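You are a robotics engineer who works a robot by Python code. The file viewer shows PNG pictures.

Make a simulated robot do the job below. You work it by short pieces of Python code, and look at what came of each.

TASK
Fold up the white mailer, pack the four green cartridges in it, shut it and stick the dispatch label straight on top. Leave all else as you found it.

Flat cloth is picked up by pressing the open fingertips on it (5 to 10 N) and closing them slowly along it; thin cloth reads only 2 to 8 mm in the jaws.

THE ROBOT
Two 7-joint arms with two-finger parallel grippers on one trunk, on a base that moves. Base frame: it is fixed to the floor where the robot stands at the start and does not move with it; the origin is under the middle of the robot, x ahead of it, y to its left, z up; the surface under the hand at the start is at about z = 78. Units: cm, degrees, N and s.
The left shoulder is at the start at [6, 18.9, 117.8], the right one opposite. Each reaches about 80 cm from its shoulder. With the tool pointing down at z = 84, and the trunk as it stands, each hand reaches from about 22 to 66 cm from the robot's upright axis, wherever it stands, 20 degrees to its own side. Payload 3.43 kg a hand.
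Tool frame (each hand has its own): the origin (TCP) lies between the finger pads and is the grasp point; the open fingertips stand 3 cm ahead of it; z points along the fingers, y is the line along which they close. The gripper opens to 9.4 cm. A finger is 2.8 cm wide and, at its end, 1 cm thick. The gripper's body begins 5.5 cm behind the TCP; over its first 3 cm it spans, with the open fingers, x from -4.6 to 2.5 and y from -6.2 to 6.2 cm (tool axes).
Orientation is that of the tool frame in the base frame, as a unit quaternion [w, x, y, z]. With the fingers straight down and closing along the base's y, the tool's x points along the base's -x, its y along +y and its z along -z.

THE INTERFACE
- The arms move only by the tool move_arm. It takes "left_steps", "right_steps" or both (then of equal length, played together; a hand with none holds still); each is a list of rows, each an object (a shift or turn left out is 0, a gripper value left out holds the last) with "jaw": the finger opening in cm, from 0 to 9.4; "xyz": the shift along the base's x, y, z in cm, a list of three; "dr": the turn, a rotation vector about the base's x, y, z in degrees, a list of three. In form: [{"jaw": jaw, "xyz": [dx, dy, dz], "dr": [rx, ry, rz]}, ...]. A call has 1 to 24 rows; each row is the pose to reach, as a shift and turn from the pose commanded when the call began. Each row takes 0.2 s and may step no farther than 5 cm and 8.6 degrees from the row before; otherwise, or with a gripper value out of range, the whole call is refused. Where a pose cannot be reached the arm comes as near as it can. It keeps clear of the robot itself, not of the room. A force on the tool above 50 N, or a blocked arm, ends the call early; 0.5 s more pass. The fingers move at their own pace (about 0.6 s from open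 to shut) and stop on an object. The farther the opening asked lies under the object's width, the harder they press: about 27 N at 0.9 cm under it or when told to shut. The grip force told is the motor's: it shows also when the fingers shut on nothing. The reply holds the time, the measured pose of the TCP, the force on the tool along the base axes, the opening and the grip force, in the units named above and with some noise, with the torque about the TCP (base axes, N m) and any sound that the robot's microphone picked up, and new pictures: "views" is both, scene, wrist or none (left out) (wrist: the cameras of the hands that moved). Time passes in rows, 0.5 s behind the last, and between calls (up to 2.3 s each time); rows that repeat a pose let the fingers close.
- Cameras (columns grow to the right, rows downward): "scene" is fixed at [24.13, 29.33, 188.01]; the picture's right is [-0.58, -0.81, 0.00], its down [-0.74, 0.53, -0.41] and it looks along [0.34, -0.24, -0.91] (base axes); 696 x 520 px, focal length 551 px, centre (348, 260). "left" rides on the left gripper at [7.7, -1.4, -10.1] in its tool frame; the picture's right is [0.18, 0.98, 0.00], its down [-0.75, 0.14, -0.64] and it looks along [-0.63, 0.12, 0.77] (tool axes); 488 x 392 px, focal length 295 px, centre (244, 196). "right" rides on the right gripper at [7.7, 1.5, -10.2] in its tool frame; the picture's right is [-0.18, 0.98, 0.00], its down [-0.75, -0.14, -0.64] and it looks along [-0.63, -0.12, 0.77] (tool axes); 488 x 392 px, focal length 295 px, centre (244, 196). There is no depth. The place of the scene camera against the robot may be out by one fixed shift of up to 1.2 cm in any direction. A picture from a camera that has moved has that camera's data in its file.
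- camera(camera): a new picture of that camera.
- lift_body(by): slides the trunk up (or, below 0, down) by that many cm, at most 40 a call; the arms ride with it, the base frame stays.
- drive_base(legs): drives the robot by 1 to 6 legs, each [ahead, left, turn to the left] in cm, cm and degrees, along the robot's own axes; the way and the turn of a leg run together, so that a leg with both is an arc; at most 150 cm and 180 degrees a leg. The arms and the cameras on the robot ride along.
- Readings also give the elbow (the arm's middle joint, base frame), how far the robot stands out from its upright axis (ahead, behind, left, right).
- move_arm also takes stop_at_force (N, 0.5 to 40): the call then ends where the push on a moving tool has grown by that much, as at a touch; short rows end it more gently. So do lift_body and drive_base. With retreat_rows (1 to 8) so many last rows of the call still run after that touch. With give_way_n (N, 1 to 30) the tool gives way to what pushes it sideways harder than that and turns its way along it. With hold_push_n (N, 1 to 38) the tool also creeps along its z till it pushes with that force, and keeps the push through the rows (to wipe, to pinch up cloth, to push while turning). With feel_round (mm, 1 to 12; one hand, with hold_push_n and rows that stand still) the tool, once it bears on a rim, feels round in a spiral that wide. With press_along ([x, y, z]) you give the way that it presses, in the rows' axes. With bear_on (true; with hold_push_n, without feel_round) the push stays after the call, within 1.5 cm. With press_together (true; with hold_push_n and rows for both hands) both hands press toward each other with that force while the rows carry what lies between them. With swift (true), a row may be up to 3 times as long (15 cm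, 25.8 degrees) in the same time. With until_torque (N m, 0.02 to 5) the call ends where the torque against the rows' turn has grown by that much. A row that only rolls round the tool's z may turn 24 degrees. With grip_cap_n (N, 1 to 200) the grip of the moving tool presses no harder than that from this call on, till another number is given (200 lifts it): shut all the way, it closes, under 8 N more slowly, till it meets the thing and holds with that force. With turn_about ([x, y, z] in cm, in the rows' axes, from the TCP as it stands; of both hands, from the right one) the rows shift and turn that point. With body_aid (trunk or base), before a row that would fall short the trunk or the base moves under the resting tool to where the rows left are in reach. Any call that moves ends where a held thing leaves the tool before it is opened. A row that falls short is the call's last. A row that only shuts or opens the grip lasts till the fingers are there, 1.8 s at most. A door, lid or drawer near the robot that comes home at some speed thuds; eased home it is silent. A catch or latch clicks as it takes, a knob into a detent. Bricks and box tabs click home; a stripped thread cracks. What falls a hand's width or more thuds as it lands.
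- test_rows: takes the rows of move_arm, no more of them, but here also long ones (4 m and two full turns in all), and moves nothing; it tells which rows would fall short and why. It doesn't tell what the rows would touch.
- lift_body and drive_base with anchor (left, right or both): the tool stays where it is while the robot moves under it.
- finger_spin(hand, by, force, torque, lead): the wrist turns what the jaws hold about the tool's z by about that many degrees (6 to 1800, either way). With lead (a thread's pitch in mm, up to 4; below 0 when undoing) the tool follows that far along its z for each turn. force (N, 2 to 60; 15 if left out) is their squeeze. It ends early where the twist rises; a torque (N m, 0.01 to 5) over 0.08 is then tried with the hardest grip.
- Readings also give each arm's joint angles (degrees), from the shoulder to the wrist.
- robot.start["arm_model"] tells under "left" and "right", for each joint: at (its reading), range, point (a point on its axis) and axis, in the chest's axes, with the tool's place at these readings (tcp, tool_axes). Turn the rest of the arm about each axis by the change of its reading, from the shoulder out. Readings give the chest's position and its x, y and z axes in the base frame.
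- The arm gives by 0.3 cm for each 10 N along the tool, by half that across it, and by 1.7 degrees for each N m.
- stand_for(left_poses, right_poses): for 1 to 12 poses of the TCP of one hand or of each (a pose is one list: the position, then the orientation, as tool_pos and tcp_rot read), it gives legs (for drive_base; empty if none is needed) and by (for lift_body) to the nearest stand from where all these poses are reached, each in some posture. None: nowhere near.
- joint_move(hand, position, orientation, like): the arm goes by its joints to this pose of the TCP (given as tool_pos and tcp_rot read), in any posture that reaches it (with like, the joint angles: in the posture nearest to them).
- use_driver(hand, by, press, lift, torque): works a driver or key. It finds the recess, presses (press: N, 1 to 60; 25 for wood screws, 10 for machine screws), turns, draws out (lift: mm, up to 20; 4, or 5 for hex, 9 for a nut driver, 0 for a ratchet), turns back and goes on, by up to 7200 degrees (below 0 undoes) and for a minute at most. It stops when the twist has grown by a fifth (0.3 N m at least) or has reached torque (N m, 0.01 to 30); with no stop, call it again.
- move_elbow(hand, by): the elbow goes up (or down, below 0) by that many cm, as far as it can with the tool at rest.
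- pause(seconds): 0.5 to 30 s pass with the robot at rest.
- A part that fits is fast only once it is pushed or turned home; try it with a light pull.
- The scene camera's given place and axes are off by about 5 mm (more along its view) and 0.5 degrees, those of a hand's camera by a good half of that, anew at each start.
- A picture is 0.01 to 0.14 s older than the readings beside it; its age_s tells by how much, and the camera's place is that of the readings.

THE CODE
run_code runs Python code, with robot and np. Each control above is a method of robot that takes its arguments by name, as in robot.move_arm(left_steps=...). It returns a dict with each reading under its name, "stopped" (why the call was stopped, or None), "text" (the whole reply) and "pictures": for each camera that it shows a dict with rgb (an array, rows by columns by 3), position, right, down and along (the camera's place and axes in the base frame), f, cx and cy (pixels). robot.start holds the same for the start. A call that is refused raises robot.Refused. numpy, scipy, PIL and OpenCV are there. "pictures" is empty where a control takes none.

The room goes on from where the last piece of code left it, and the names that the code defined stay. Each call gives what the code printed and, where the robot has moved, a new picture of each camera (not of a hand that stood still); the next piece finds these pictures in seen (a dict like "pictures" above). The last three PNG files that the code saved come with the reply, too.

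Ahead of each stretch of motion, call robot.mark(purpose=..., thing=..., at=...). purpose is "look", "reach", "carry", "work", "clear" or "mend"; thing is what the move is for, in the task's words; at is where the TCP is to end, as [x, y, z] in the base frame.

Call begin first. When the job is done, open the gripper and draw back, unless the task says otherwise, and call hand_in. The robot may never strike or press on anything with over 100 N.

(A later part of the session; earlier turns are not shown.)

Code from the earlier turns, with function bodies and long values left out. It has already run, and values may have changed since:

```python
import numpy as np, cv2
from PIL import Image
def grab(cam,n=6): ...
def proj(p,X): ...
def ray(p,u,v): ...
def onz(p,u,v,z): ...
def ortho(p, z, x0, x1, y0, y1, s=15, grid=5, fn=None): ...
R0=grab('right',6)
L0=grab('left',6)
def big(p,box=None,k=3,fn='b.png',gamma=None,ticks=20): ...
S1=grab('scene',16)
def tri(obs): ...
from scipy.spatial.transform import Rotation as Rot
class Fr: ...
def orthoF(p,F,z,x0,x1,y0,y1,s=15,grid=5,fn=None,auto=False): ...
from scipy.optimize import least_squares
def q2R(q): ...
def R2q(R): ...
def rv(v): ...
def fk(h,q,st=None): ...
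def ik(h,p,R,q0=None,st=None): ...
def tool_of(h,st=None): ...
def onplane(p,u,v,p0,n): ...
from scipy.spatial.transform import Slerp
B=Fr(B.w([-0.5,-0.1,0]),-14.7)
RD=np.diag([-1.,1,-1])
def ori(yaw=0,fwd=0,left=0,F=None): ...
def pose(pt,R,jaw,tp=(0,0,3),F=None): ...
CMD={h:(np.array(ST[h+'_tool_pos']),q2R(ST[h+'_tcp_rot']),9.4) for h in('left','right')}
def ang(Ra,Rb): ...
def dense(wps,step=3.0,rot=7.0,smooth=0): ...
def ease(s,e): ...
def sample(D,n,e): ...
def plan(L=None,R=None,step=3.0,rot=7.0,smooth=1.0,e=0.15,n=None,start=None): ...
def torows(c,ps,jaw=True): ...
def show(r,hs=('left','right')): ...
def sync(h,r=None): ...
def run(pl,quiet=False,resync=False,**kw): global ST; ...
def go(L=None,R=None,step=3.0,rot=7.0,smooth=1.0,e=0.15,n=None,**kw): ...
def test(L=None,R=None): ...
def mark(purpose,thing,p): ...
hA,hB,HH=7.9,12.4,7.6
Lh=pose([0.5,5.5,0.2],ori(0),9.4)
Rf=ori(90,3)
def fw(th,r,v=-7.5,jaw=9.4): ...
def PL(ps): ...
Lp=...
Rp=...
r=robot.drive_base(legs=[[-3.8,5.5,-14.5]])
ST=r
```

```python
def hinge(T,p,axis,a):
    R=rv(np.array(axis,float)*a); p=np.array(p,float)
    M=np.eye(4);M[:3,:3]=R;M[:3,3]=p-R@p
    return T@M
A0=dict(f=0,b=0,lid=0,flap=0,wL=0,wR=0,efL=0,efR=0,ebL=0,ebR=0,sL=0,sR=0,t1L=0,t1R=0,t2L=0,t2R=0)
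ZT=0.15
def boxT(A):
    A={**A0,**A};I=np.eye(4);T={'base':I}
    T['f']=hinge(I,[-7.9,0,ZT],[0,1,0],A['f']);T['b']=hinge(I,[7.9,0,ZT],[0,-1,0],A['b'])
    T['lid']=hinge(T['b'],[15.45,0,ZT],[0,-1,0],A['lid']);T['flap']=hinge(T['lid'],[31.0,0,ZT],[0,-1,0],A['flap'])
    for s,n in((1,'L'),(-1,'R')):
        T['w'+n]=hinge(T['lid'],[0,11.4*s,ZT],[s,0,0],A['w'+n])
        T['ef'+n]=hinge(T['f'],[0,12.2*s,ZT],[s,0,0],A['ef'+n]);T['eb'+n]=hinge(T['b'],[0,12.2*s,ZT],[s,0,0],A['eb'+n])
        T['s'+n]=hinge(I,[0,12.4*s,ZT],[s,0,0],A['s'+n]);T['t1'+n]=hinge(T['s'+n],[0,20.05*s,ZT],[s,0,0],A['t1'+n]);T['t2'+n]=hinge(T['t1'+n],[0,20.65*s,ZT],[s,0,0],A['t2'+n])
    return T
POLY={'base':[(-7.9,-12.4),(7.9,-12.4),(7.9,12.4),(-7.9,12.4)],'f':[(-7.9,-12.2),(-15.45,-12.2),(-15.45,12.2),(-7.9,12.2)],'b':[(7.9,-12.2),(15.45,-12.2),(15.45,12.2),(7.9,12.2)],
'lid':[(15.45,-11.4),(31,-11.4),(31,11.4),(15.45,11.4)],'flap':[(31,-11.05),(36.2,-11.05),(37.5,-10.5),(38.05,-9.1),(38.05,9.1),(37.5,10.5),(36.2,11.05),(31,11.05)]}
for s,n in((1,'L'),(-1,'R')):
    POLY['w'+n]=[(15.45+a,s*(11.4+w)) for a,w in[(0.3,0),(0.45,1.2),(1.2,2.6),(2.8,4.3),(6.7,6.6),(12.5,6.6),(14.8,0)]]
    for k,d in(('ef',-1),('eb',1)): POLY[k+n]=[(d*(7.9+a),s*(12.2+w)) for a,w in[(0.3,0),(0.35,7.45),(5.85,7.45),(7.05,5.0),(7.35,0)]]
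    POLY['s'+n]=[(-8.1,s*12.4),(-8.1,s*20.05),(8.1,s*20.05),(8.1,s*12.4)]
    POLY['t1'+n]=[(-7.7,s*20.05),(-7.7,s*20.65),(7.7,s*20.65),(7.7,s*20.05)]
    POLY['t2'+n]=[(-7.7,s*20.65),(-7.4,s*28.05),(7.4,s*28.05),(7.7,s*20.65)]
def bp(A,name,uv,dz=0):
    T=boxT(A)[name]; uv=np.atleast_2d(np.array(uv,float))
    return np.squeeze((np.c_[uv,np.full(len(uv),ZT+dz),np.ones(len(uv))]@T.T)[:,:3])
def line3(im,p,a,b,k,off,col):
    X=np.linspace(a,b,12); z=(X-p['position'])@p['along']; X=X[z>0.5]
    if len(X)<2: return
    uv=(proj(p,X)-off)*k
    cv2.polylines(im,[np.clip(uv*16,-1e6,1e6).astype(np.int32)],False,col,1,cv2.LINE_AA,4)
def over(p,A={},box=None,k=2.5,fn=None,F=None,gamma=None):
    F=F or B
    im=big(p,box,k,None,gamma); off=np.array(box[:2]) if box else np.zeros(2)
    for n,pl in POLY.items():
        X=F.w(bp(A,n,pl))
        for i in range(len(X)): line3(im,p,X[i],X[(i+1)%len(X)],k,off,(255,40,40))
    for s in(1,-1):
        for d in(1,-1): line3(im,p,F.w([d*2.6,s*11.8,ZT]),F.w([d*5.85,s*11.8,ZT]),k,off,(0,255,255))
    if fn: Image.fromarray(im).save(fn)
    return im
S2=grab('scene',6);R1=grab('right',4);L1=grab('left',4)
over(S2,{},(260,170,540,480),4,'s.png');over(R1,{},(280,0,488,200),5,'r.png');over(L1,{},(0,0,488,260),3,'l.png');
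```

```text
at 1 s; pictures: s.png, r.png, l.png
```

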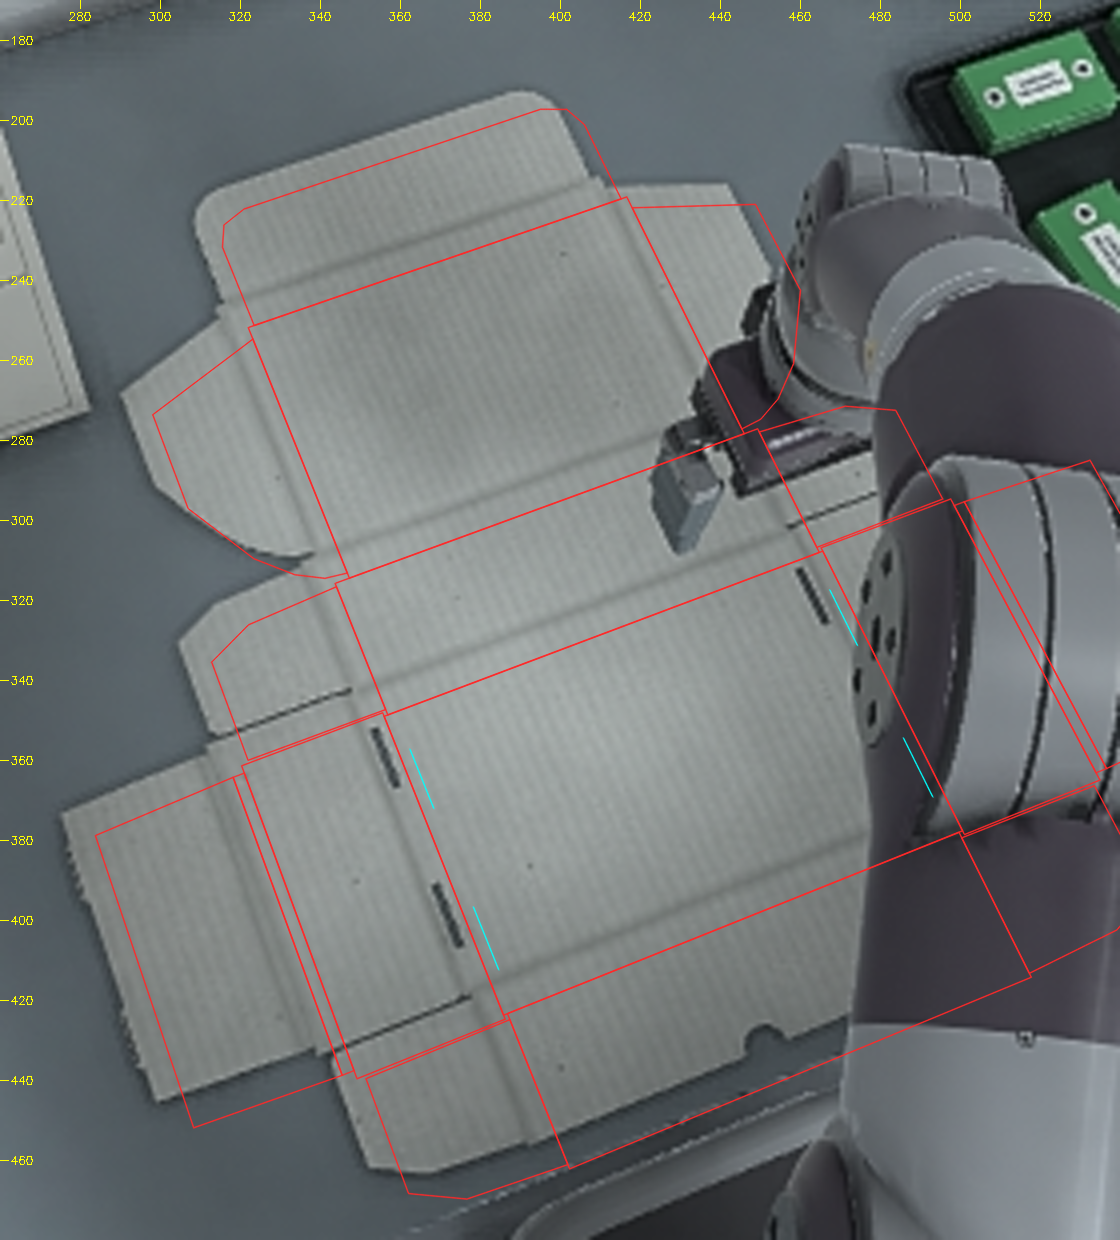

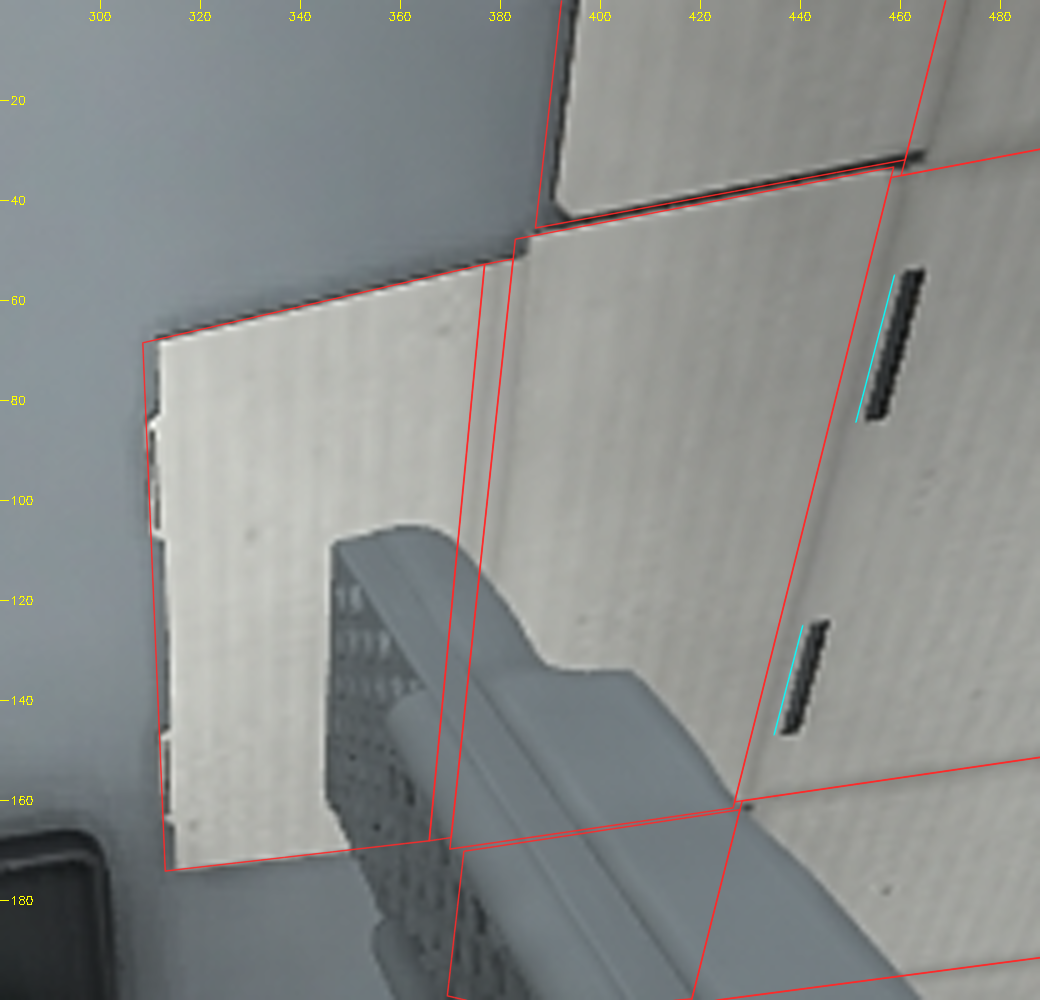

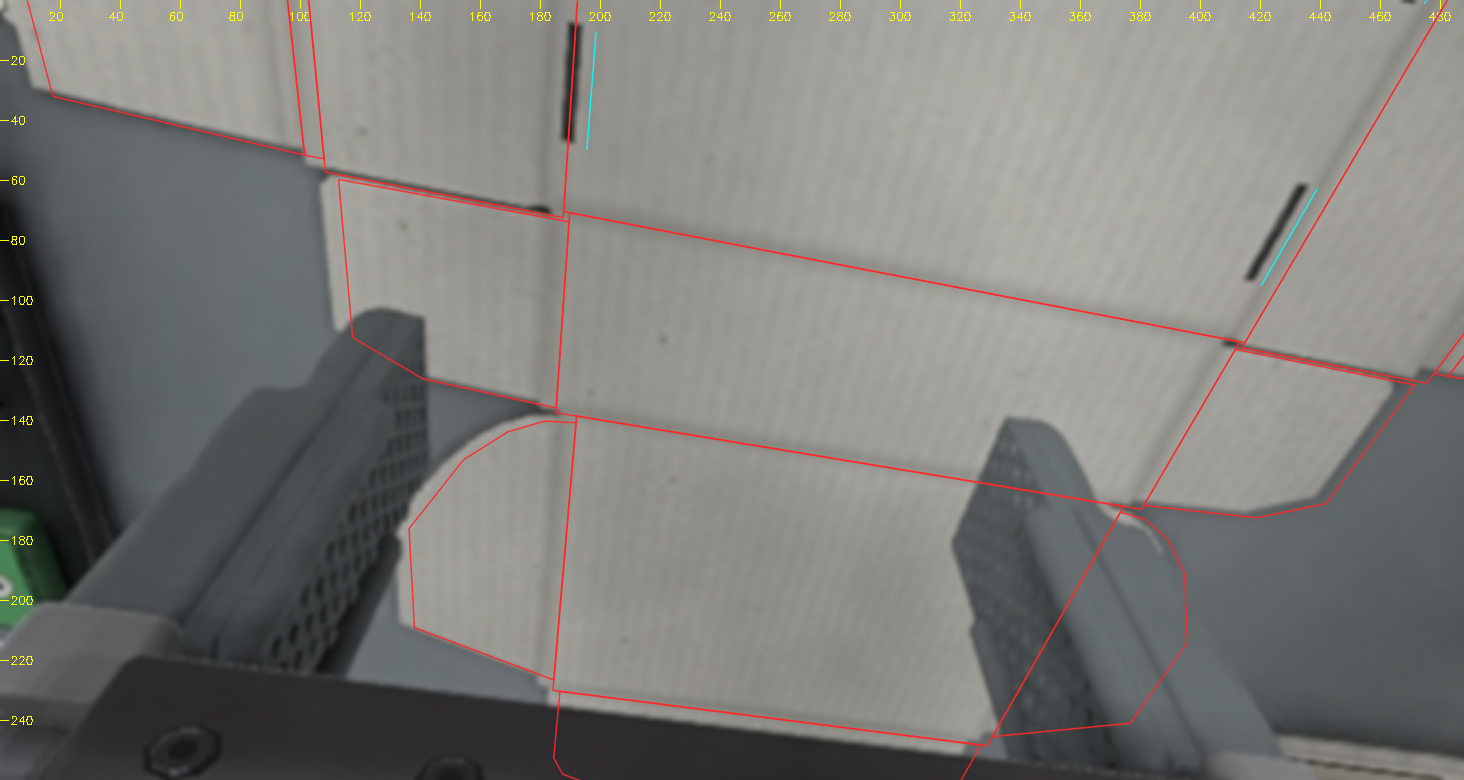

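```python
CAL={k:np.zeros(6) for k in('scene','left','right')}
def cal(p,cam,c=None):
    c=CAL[cam] if c is None else c
    M=np.stack([p['right'],p['down'],p['along']],1)
    U,_,Vt=np.linalg.svd(M);M=U@Vt
    q=dict(p);q['position']=p['position']+M@c[:3];M2=M@rv(c[3:])
    q['right'],q['down'],q['along']=M2.T
    return q
def toolcam(h):
    p=robot.start['pictures'][h];t,Rt=tool_of(h,robot.start)
    q=dict(p);q['position']=(p['position']-t)@Rt
    for k in('right','down','along'): q[k]=p[k]@Rt
    return q
TC={h:toolcam(h) for h in('left','right')};print({h:TC[h]['position'] for h in TC})
g0=np.array([11.8,2.6,5.85,7.4,28.05,22.15,27.95,18.0,4.7,1.4,3.0])
def feat(n,g):
    k,a,b=n
    return {'s1':(a*g[1],b*g[0]),'s2':(a*g[2],b*g[0]),'in':(a*g[3],b*g[4]),'w1':(g[5],b*g[7]),'w2':(g[6],b*g[7])}[k]
OB=[]
def add(p,cam,k,off,items):
    for n,uv in items: OB.append((p,cam,n,np.array(uv)/k+off))
add(R0,'right',3,[0,0],[(('s1',1,-1),(1243,249)),(('s2',1,-1),(1208,329)),(('s1',-1,-1),(1309,98)),(('in',1,-1),(808,338)),(('w2',1,-1),(939,694)),(('w1',1,-1),(961,618))])
add(L0,'left',3,[0,0],[(('s1',1,1),(1155,147)),(('s2',1,1),(1089,240)),(('in',1,1),(1381,450)),(('w2',1,1),(897,696)),(('w2',1,-1),(109,427)),(('w1',1,-1),(113,298))])
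add(R1,'right',5,[280,0],[(('s2',-1,-1),(914,270)),(('s1',-1,-1),(876,420)),(('s1',1,-1),(820,622)),(('s2',1,-1),(789,734)),(('in',-1,-1),(158,338)),(('in',1,-1),(175,869))])
add(L1,'left',3,[0,0],[(('s1',1,-1),(574,23)),(('s2',1,-1),(568,142)),(('s1',1,1),(1302,185)),(('s2',1,1),(1251,279)),(('in',1,-1),(32,87)),(('w2',1,-1),(399,623))])
add(S2,'scene',4,[260,170],[(('s2',1,1),(374,729)),(('s1',1,1),(397,787)),(('s1',-1,1),(436,884)),(('s2',-1,1),(460,947)),(('s2',1,-1),(799,568)),(('s1',1,-1),(826,624)),(('in',1,1),(62,816)),(('in',-1,1),(157,1101)),(('w2',1,1),(121,395)),(('w2',1,-1),(727,183))])
FT={'right':[((1,1),(1040,325)),((-1,1),(1037,480)),((1,-1),(440,432)),((-1,-1),(499,562))],'left':[((1,-1),(423,318)),((-1,-1),(429,463)),((1,1),(1007,419)),((-1,1),(953,543))]}
def res(x):
    F=Fr(x[:3],x[3]);g=x[4:15];C={'scene':x[15:21],'left':x[21:27],'right':x[27:33]};o=[]
    for p,cam,n,uv in OB: o+=list((proj(cal(p,cam,C[cam]),F.w([*feat(n,g),ZT]))-uv)/(0.4 if cam=='scene' else 1.0))
    for h in FT:
        for (a,b),uv in FT[h]: o+=list((proj(cal(TC[h],h,C[h]),[a*g[9],b*g[8],g[10]])-np.array(uv)/3)/0.8)
    o+=list((g-g0)/np.array([.3]*8+[.05,.1,.1]));o+=[(x[2]-78)/0.4]
    o+=list(C['scene']/np.array([.9,.9,1.1,.5,.5,.5]))
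    for h in FT:o+=list(C[h]/np.array([.2,.2,.3,.3,.3,.3]))
    return np.array(o)
x0=np.r_[B.o,B.ang,g0,np.zeros(18)]
sol=least_squares(res,x0);x=sol.x
print(x[:4],x[4:15],x[15:21],x[21:27],x[27:33],sol.cost,sep='\n');print(np.sqrt(np.diag(np.linalg.inv(sol.jac.T@sol.jac)))[:4])
print(res(x)[:2*len(OB)+16].reshape(-1,2).T)
```

```text
{'left': array([  7.64,  -1.37, -10.16]), 'right': array([  7.81,   1.33, -10.16])}
[ 36.72   0.53  78.01 -14.9 ]
[11.95  2.56  5.78  7.28 28.08 22.23 27.87 18.06  4.76  1.35  2.94]
[ 1.05  0.16 -0.03 -0.49  0.34  0.12]
[ 0.2   0.01 -0.04  0.08  0.35  0.28]
[ 0.01 -0.13  0.49  0.11 -0.25  0.01]
18.98289983701918
[0.09 0.08 0.17 0.14]
[[ 0.03 -0.   -0.12 -0.08 -0.21  0.45  0.03 -0.09 -0.43 -0.79 -0.45 -0.5
   0.11 -0.3  -0.05  0.2  -0.79 -0.22  0.97  0.25  1.38  0.22  0.14  0.66
   0.04  0.24 -0.28  0.15  0.26  0.33 -0.05  0.1  -0.4  -0.32  0.52 -0.47
   0.21  0.05  0.   -0.11  0.01 -0.48]
 [-0.2  -0.1   0.1  -0.68  0.64  1.16 -0.73 -0.9  -1.18 -0.74 -1.09 -0.7
  -0.25 -0.39 -0.03 -0.24  0.05 -0.19  1.18  0.53  0.86  1.23  0.28  1.02
   0.    0.5   0.03 -0.43  0.16 -0.31 -0.45  0.21 -0.34  0.69  1.27 -0.45
  -0.27 -0.69 -0.28  0.86 -0.93  0.33]]
at 1 s; pictures: none, as the robot has not moved
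```

```python
CAL['scene'],CAL['left'],CAL['right']=x[15:21].copy(),x[21:27].copy(),x[27:33].copy()
B=Fr([36.72,0.53,78.0],-14.9)
_grab=grab
def look(cam,n=3): return cal(_grab(cam,n),cam)
def tplan(pl):
    r=robot.test_rows(**{h+'_steps':torows(CMD[h],ps[:24]) for h,ps in pl.items()}); print(len(next(iter(pl.values()))),r['text']); return 'every row' in r['text']
Rf=ori(90,2.5)
Lw=[pose([1.5,4,8],ori(0),9.4),pose([0.5,5.5,1.6],ori(0),9.4)]
Rw=[pose([-10.5,-14,9],ori(70,2),9.4),pose([-16.1,-8,1.6],Rf,9.4,(0,4.7,3))]
pl=plan(Lw,Rw,step=3.5)
if tplan(pl):
    mark('reach','white mailer: floor and front wall',Rw[-1])
    run(pl)
    Ri=look('right');Li=look('left')
    over(Ri,{},None,2.5,'r.png');over(Li,{},None,2.5,'l.png')
```

```text
16 every row is in reach
left t5.7 tip [0.32 5.56 1.76] err [-0.19  0.07  0.16] 0.3deg F [0.63 0.37 0.6 ] T [0.04 0.03 0.01] jaw 9.42 0.1
right t5.7 tip [-11.85  -7.78   2.07] err [-0.45  0.21  0.27] 0.3deg F [-1.03 -0.79 -0.1 ] T [ 0.01 -0.02  0.02] jaw 9.39 0.3
   > left joints allow a turn about the tool's z of: [180.0, -160.0]
   > right joints allow a turn about the tool's z of: [220.0, -280.0]
at 6 s; pictures: scene, right, left, r.png, l.png
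```

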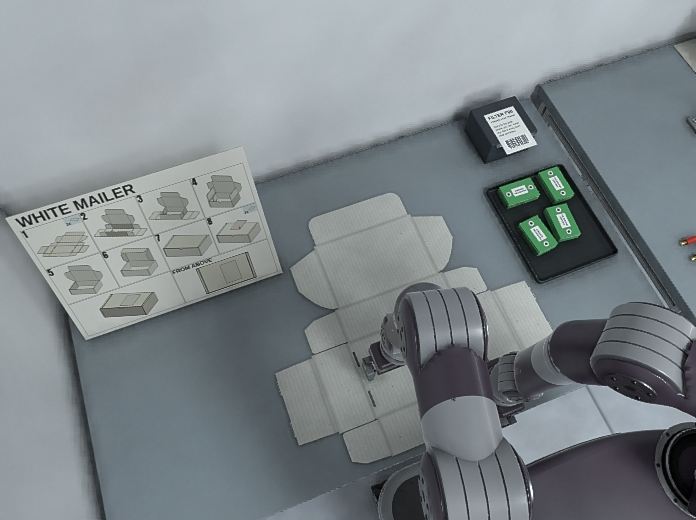

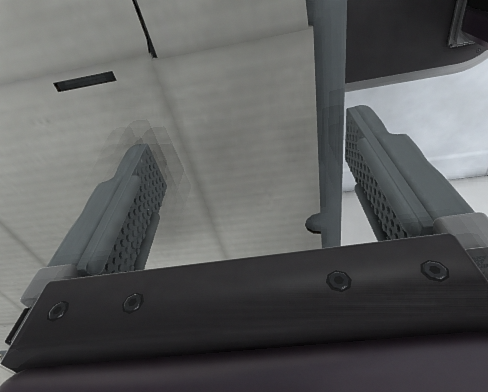

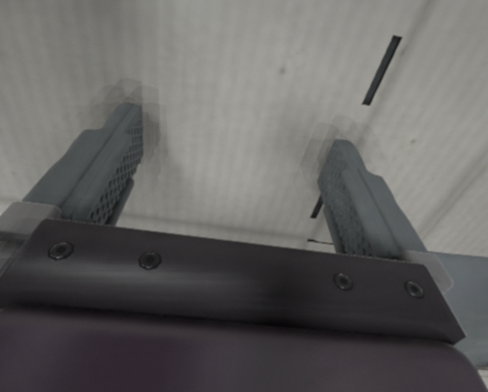

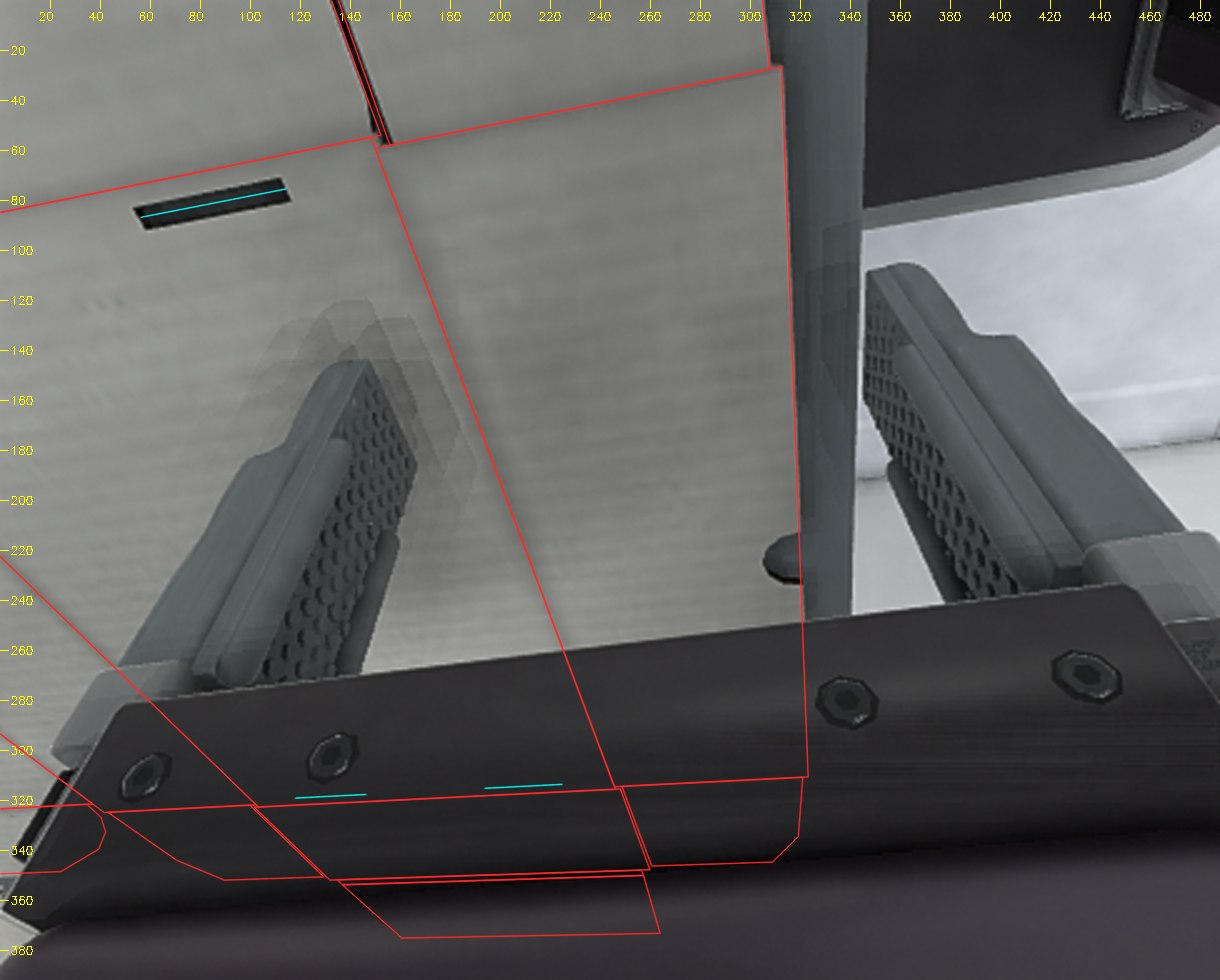

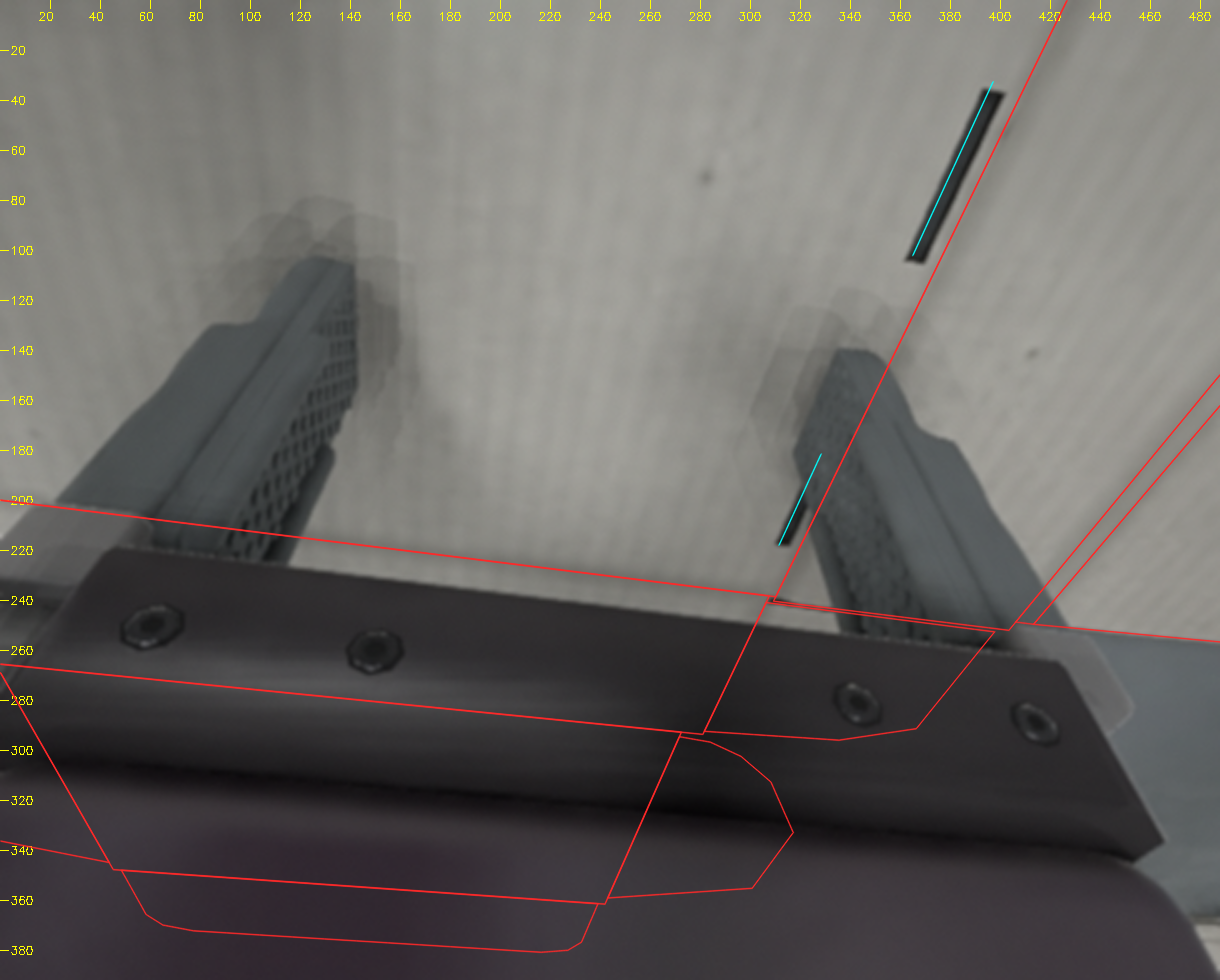

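```python
for h in CMD: sync(h)
def tipnow(h,tp=(0,0,3),r=None):
    t,Rt=tool_of(h,r or ST); return B.l(t+Rt@np.array(tp,float))
def tipcmd(h,tp=(0,0,3)): return B.l(CMD[h][0]+CMD[h][1]@np.array(tp,float))
w=pose([0.5,5.5,0.5],ori(0),9.4); wr=pose([-15.85,-8,0.6],Rf,9.4,(0,4.7,3))
mark('reach','white mailer: floor and front wall',w)
go(L=[w],R=[wr],n=3)
mark('work','white mailer: hold its floor down',pose([0.5,5.5,0.1],ori(0),9.4))
r=run({'left':[CMD['left']]*5},hold_push_n=18,bear_on=True,resync=True)
print(r['text'])
wr=pose([-15.85,-8,-0.4],Rf,9.4,(0,4.7,3))
mark('reach','white mailer: front wall edge',wr)
r=go(R=[wr],n=8,e=0,stop_at_force=3)
print(tipnow('right',(0,4.7,3)),tipnow('right',(0,-4.7,3)));show(r)
```

```text
left t6.8 tip [0.52 5.52 0.58] err [0.03 0.02 0.08] 0.3deg F [ 0.24 -0.14 -0.1 ] T [ 0.    0.03 -0.01] jaw 9.42 0.0
right t6.8 tip [-10.88  -8.04   0.8 ] err [ 0.28 -0.03 -0.  ] 0.3deg F [ 0.56 -0.16 -0.6 ] T [-0.01  0.04  0.03] jaw 9.39 0.1
   > left joints allow a turn about the tool's z of: [180.0, -150.0]
   > right joints allow a turn about the tool's z of: [220.0, -280.0]
left t8.0 tip [0.56 5.52 0.31] err [ 0.07  0.02 -0.19] 0.2deg F [-1.88 -0.71 15.5 ] T [ 0.02 -0.01  0.02] jaw 9.42 0.1
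   > left joints allow a turn about the tool's z of: [180.0, -150.0]
time_s: 8.0
left_tool_pos: [38.69, 5.72, 81.31]
left_tcp_rot: [-0.001, 0.131, 0.991, 0.0]
left_wrist_force: [-2.0, -0.2, 15.5]
left_mean force: [-1.57, 0.35, 15.76]
left_still pressing with: 18
left_ft_torque: [0.02, -0.02, 0.02]
left_opening: 9.42
left_grip_force: 0.1
left_joint angles: [-14.0, 46.6, 33.7, 90.6, 0.3, 9.2, 13.2]
left_elbow: [31.9, 9.5, 128.21]
right_tool_pos: [23.73, -4.45, 81.81]
right_tcp_rot: [0.011, -0.608, 0.793, -0.017]
right_wrist_force: [0.7, -0.1, 0.2]
right_mean force: [0.03, -0.18, 0.06]
right_ft_torque: [0.0, -0.04, 0.01]
right_opening: 9.39
right_grip_force: 0.1
right_joint angles: [-35.6, 19.0, 72.3, 83.6, -25.2, 3.6, -28.8]
right_elbow: [17.48, -6.46, 129.13]
left joints allow a turn about the tool's z of: [180.0, -150.0]
trunk travel left (down, up): [-75.0, 24.0]
robot x, y, heading: [-3.41, 6.34, -14.5]
stands out: [45.0, 26.3, 26.8, 28.0]
chest position: [-3.11, 5.81, 117.7]
chest axes: [[0.9682, -0.25, 0.0001], [0.25, 0.9682, 0.0001], [-0.0002, -0.0001, 1.0]]
STOPPED: stopped in row 6 (right hand): the force on the tool changed by as much as was asked; the commanded pose now lies on the row's line, as far along as the tool got
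right t9.7 tip [-11.07  -8.29   0.25] err [ 0.1  -0.28  0.45] 0.3deg F [1.79 0.27 2.3 ] T [0.05 0.09 0.02] jaw 9.39 0.0
   > right joints allow a turn about the tool's z of: [220.0, -280.0]
   > stopped in row 6 (right hand): the force on the tool changed by as much as was asked; the commanded pose now lies on the row's line, as far along as the tool got
[-15.77  -8.29   0.07] [-6.37 -8.3   0.43]
STOPPED: stopped in row 6 (right hand): the force on the tool changed by as much as was asked; the commanded pose now lies on the row's line, as far along as the tool got
left t9.7 tip [0.56 5.52 0.31] err [0. 0. 0.] 0.0deg F [-1.89 -0.3  19.6 ] T [ 0.05  0.06 -0.04] jaw 9.42 0.0
right t9.7 tip [-11.07  -8.29   0.25] err [0. 0. 0.] 0.0deg F [1.79 0.27 2.3 ] T [0.05 0.09 0.02] jaw 9.39 0.0
   > right joints allow a turn about the tool's z of: [220.0, -280.0]
   > stopped in row 6 (right hand): the force on the tool changed by as much as was asked; the commanded pose now lies on the row's line, as far along as the tool got
at 10 s; pictures: scene, right, left
```

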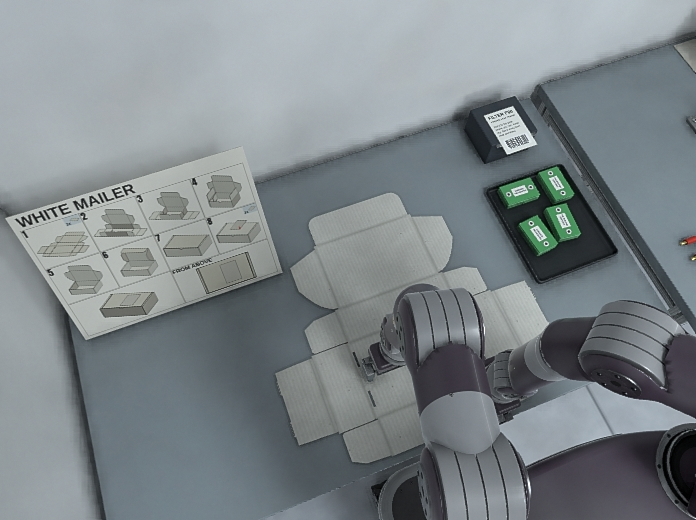

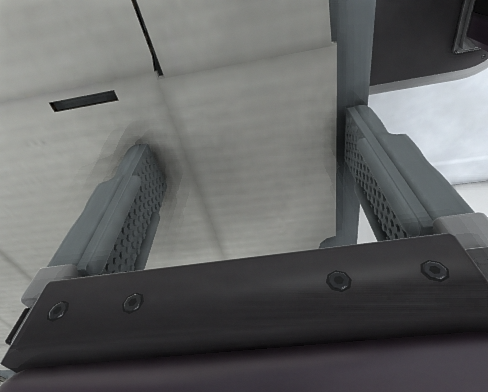

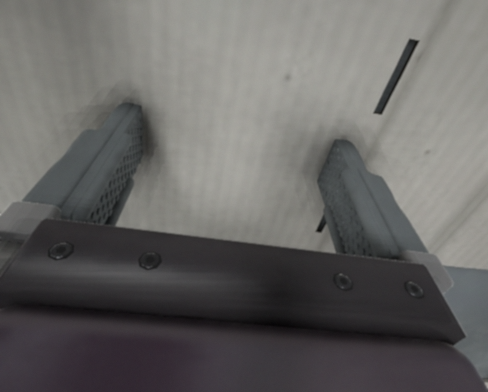

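```python
def arcrows(h,pts,jaw=None):
    c=CMD[h]; return [(c[0]+B.d(d),c[1],c[2] if jaw is None else jaw) for d in pts]
ths=[0,0,0,0,1.5,4,7,10,14,18,22,26]
pts=[[7.55*(1-np.cos(np.radians(t))),0,7.55*np.sin(np.radians(t))] for t in ths]
ps=arcrows('right',pts)
mark('work','white mailer: fold up the front wall',ps[-1])
r=run({'right':ps},hold_push_n=5,press_along=[float(a) for a in B.d([1,0,0])],resync=True)
show(r,['left']);print(tipnow('right',(0,4.7,3)),r['right_joint angles'])
Ri=look('right');over(Ri,{'f':26},None,2.5,'r.png');
```

```text
right t12.6 tip [-8.83 -8.09  3.52] err [ 1.47  0.2  -0.04] 0.2deg F [ 0.03 -0.1   0.2 ] T [-0.01 -0.01  0.01] jaw 9.41 0.2
   > right joints allow a turn about the tool's z of: [220.0, -280.0]
left t12.6 tip [0.57 5.52 0.31] err [0.01 0.   0.  ] 0.0deg F [-2.19  0.45 18.3 ] T [0.06 0.03 0.02] jaw 9.42 0.1
   > right joints allow a turn about the tool's z of: [220.0, -280.0]
[-13.52  -8.08   3.33] [-33.1, 23.2, 57.2, 94.0, -21.2, 4.0, -35.3]
at 13 s; pictures: scene, right, r.png
```

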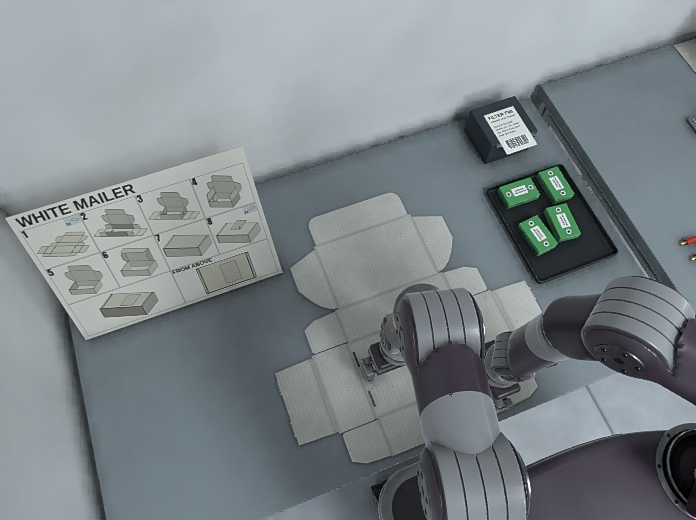

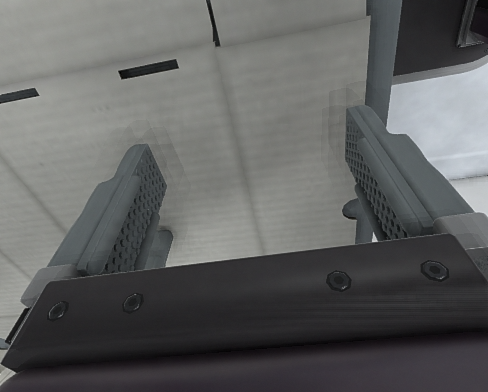

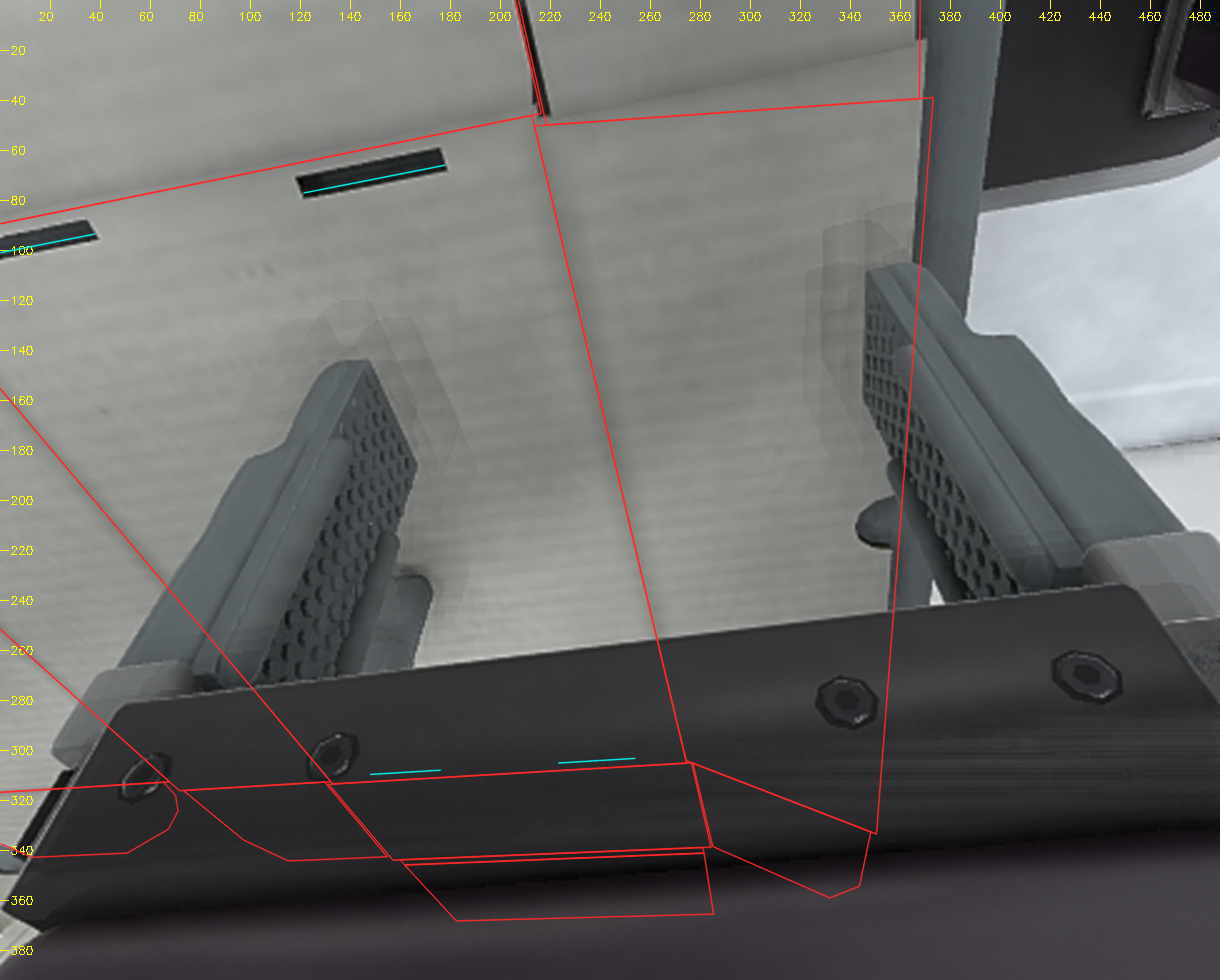

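```python
TPo=(0,4.7,3)
Rf=ori(90,2.0)
w=[pose([-15.7,-8,1.2],Rf,9.4,TPo),pose([-15.75,-8,0.35],Rf,9.4,TPo)]
mark('mend','white mailer: front wall edge',w[-1])
go(R=w,step=1.2)
print(tipnow('right',TPo))
c=tipcmd('right',TPo)
r=go(R=[pose(c+[0,0,-0.7],Rf,9.4,TPo)],n=7,e=0,stop_at_force=2)
print(tipnow('right',TPo))
r=run({'right':[CMD['right']]*8},hold_push_n=7,press_along=[float(a) for a in B.d([1,0,0])],resync=True)
print(tipnow('right',TPo),tipnow('right',(0,-4.7,3)),r.get('right_mean force'));show(r,['left'])
Ri=look('right');big(Ri,(290,70,420,200),8,'r.png');
```

```text
right t14.5 tip [-10.96  -8.03   0.41] err [ 0.1  -0.03 -0.1 ] 0.1deg F [ 0.67  0.59 -0.5 ] T [0.   0.   0.01] jaw 9.41 0.1
   > right joints allow a turn about the tool's z of: [220.0, -280.0]
[-15.66  -8.03   0.26]
STOPPED: stopped in row 5 (right hand): the force on the tool changed by as much as was asked; the commanded pose now lies on the row's line, as far along as the tool got
right t16.0 tip [-11.06  -7.97   0.21] err [0.   0.02 0.4 ] 0.2deg F [0.31 0.39 1.8 ] T [0.05 0.03 0.02] jaw 9.4 0.1
   > right joints allow a turn about the tool's z of: [220.0, -280.0]
   > stopped in row 5 (right hand): the force on the tool changed by as much as was asked; the commanded pose now lies on the row's line, as far along as the tool got
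[-15.76  -7.97   0.06]
right t18.0 tip [-10.49  -8.08   0.11] err [ 0.59 -0.1  -0.1 ] 0.3deg F [-5.24  0.26  1.6 ] T [0.02 0.11 0.05] jaw 9.41 0.0
   > right joints allow a turn about the tool's z of: [220.0, -280.0]
[-15.18  -8.08  -0.02] [-5.79 -8.09  0.24] [-2.24, 1.81, 1.53]
left t18.0 tip [0.54 5.59 0.27] err [-0.02  0.08 -0.04] 0.3deg F [-0.53 -1.9  17.  ] T [0.22 0.05 0.14] jaw 9.42 0.2
   > right joints allow a turn about the tool's z of: [220.0, -280.0]
at 18 s; pictures: scene, right, r.png
```

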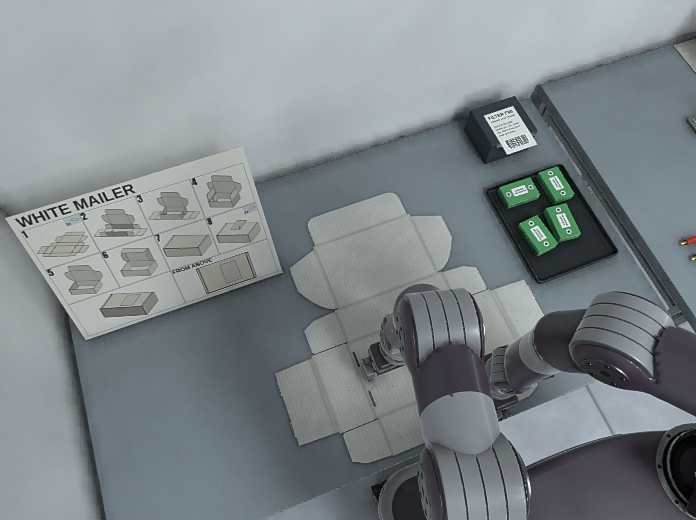

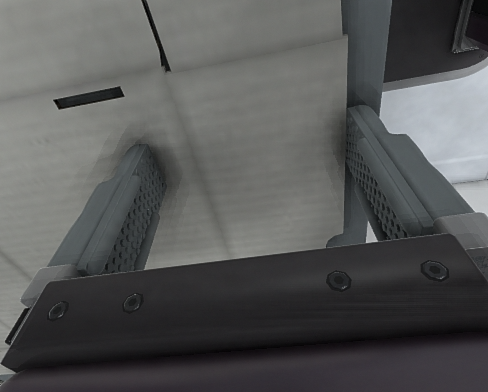

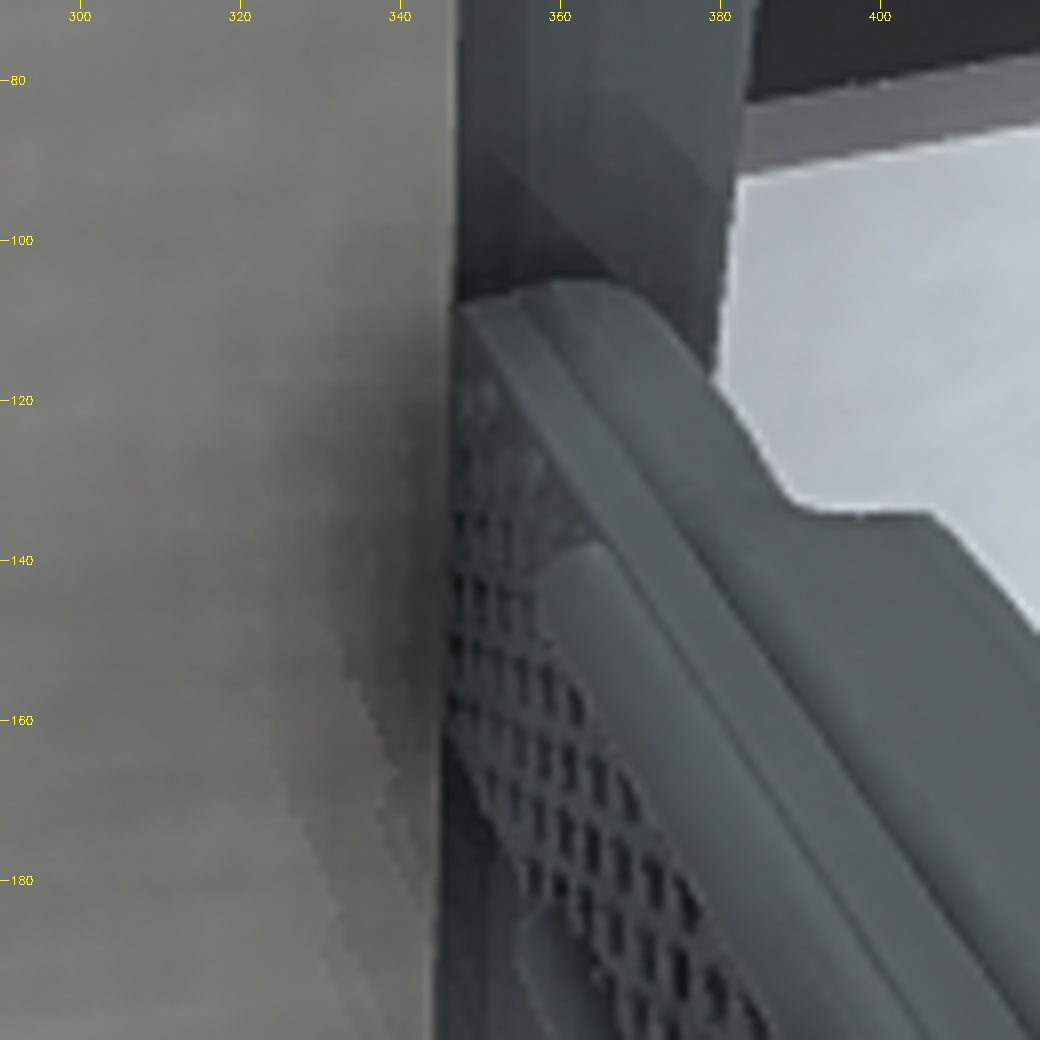

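```python
ths=[0.7,2,4,7,10,13,16,19,22]
pts=[[7.55*(1-np.cos(np.radians(t))),0,7.55*np.sin(np.radians(t))] for t in ths]
ps=arcrows('right',pts)
mark('work','white mailer: fold up the front wall',ps[-1])
r=run({'right':ps},hold_push_n=6,press_along=[float(a) for a in B.d([1,0,0])],resync=True)
show(r,['left']);print(tipnow('right',(0,4.7,3)),r['right_joint angles'])
Ri=look('right');over(Ri,{'f':22},None,2.5,'r.png');
```

```text
right t20.3 tip [-9.18 -7.96  2.94] err [0.74 0.12 0.  ] 0.3deg F [0.93 0.77 0.  ] T [ 0.    0.02 -0.02] jaw 9.41 0.1
   > right joints allow a turn about the tool's z of: [220.0, -280.0]
left t20.3 tip [0.54 5.55 0.14] err [-0.03  0.02 -0.17] 0.5deg F [-1.29  0.17 18.8 ] T [0.06 0.01 0.16] jaw 9.41 0.0
   > right joints allow a turn about the tool's z of: [220.0, -280.0]
[-13.87  -7.96   2.79] [-33.4, 25.6, 55.1, 95.0, -21.5, 3.0, -34.7]
at 20 s; pictures: scene, right, r.png
```

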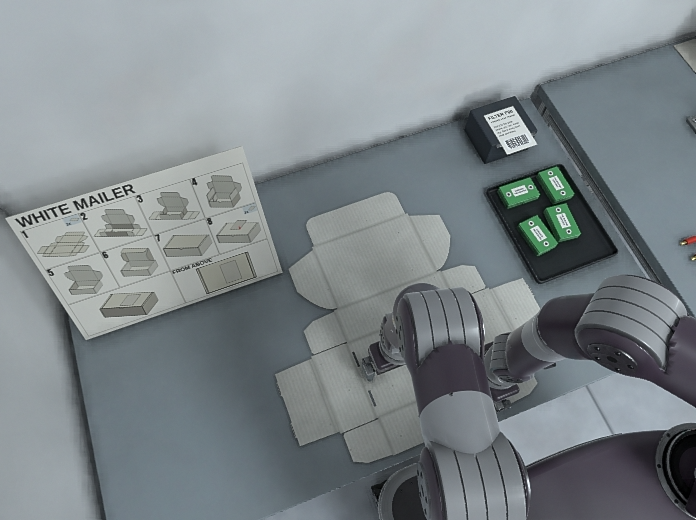

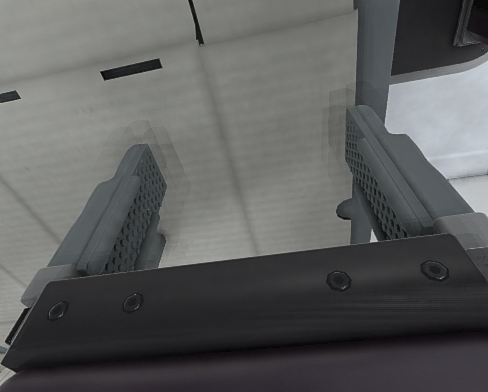

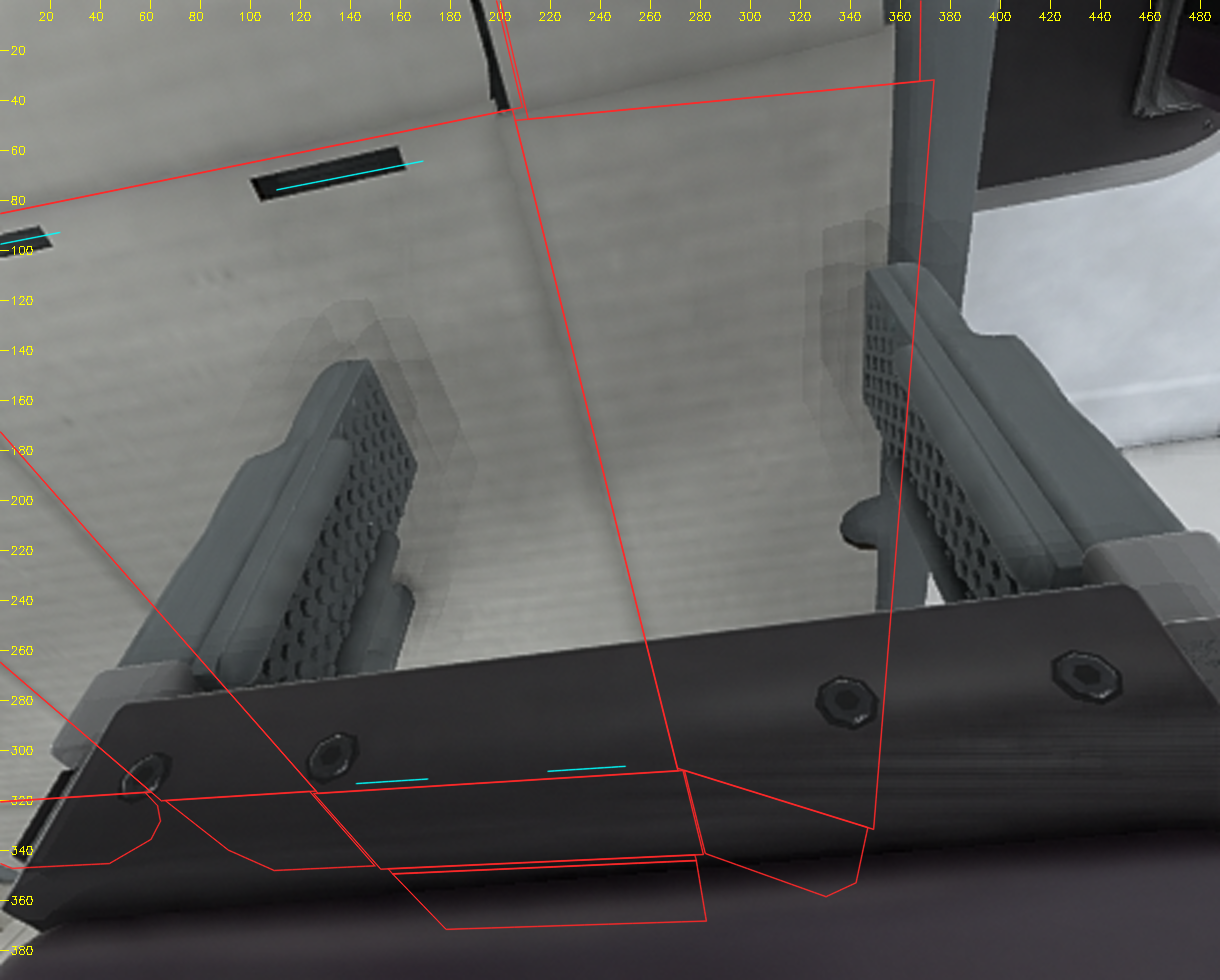

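```python
T0=Fr(B.o.copy(),B.ang)  # table frame
for uv in [(255,189.5),(402,158),(45,237),(891,100),(885,400),(877,600),(998,30),(985,150),(968,315),(930,600)]:
    print(uv,B.l(onz(Ri,uv[0]/2.5,uv[1]/2.5,78.15 if uv[0]<900 else 78.0)))
Rf=ori(90,12)
def fwp(u0,th,r,v=-8,R=None): return pose([u0-r*np.cos(np.radians(th)),v,r*np.sin(np.radians(th))],Rf if R is None else R,9.4,TPo)
test(R=[pose([-18.6,-8,2.0],Rf,9.4,TPo),pose([-18.4,-8,-1.3],Rf,9.4,TPo),fwp(-10.4,45,6.5),fwp(-10.4,90,6),fwp(-10.4,125,6)])
```

```text
(255, 189.5) [ -2.16 -11.88   0.15]
(402, 158) [ -5.45 -11.92   0.15]
(45, 237) [  3.   -11.76   0.15]
(891, 100) [-15.02 -11.26   0.15]
(885, 400) [-15.22  -4.42   0.15]
(877, 600) [-15.33   3.05   0.15]
(998, 30) [-16.86 -12.05   0.  ]
(985, 150) [-16.9   -9.98   0.  ]
(968, 315) [-16.99  -6.36   0.  ]
(930, 600) [-16.97   3.47   0.  ]
every row is in reach
at 20 s; pictures: scene
```

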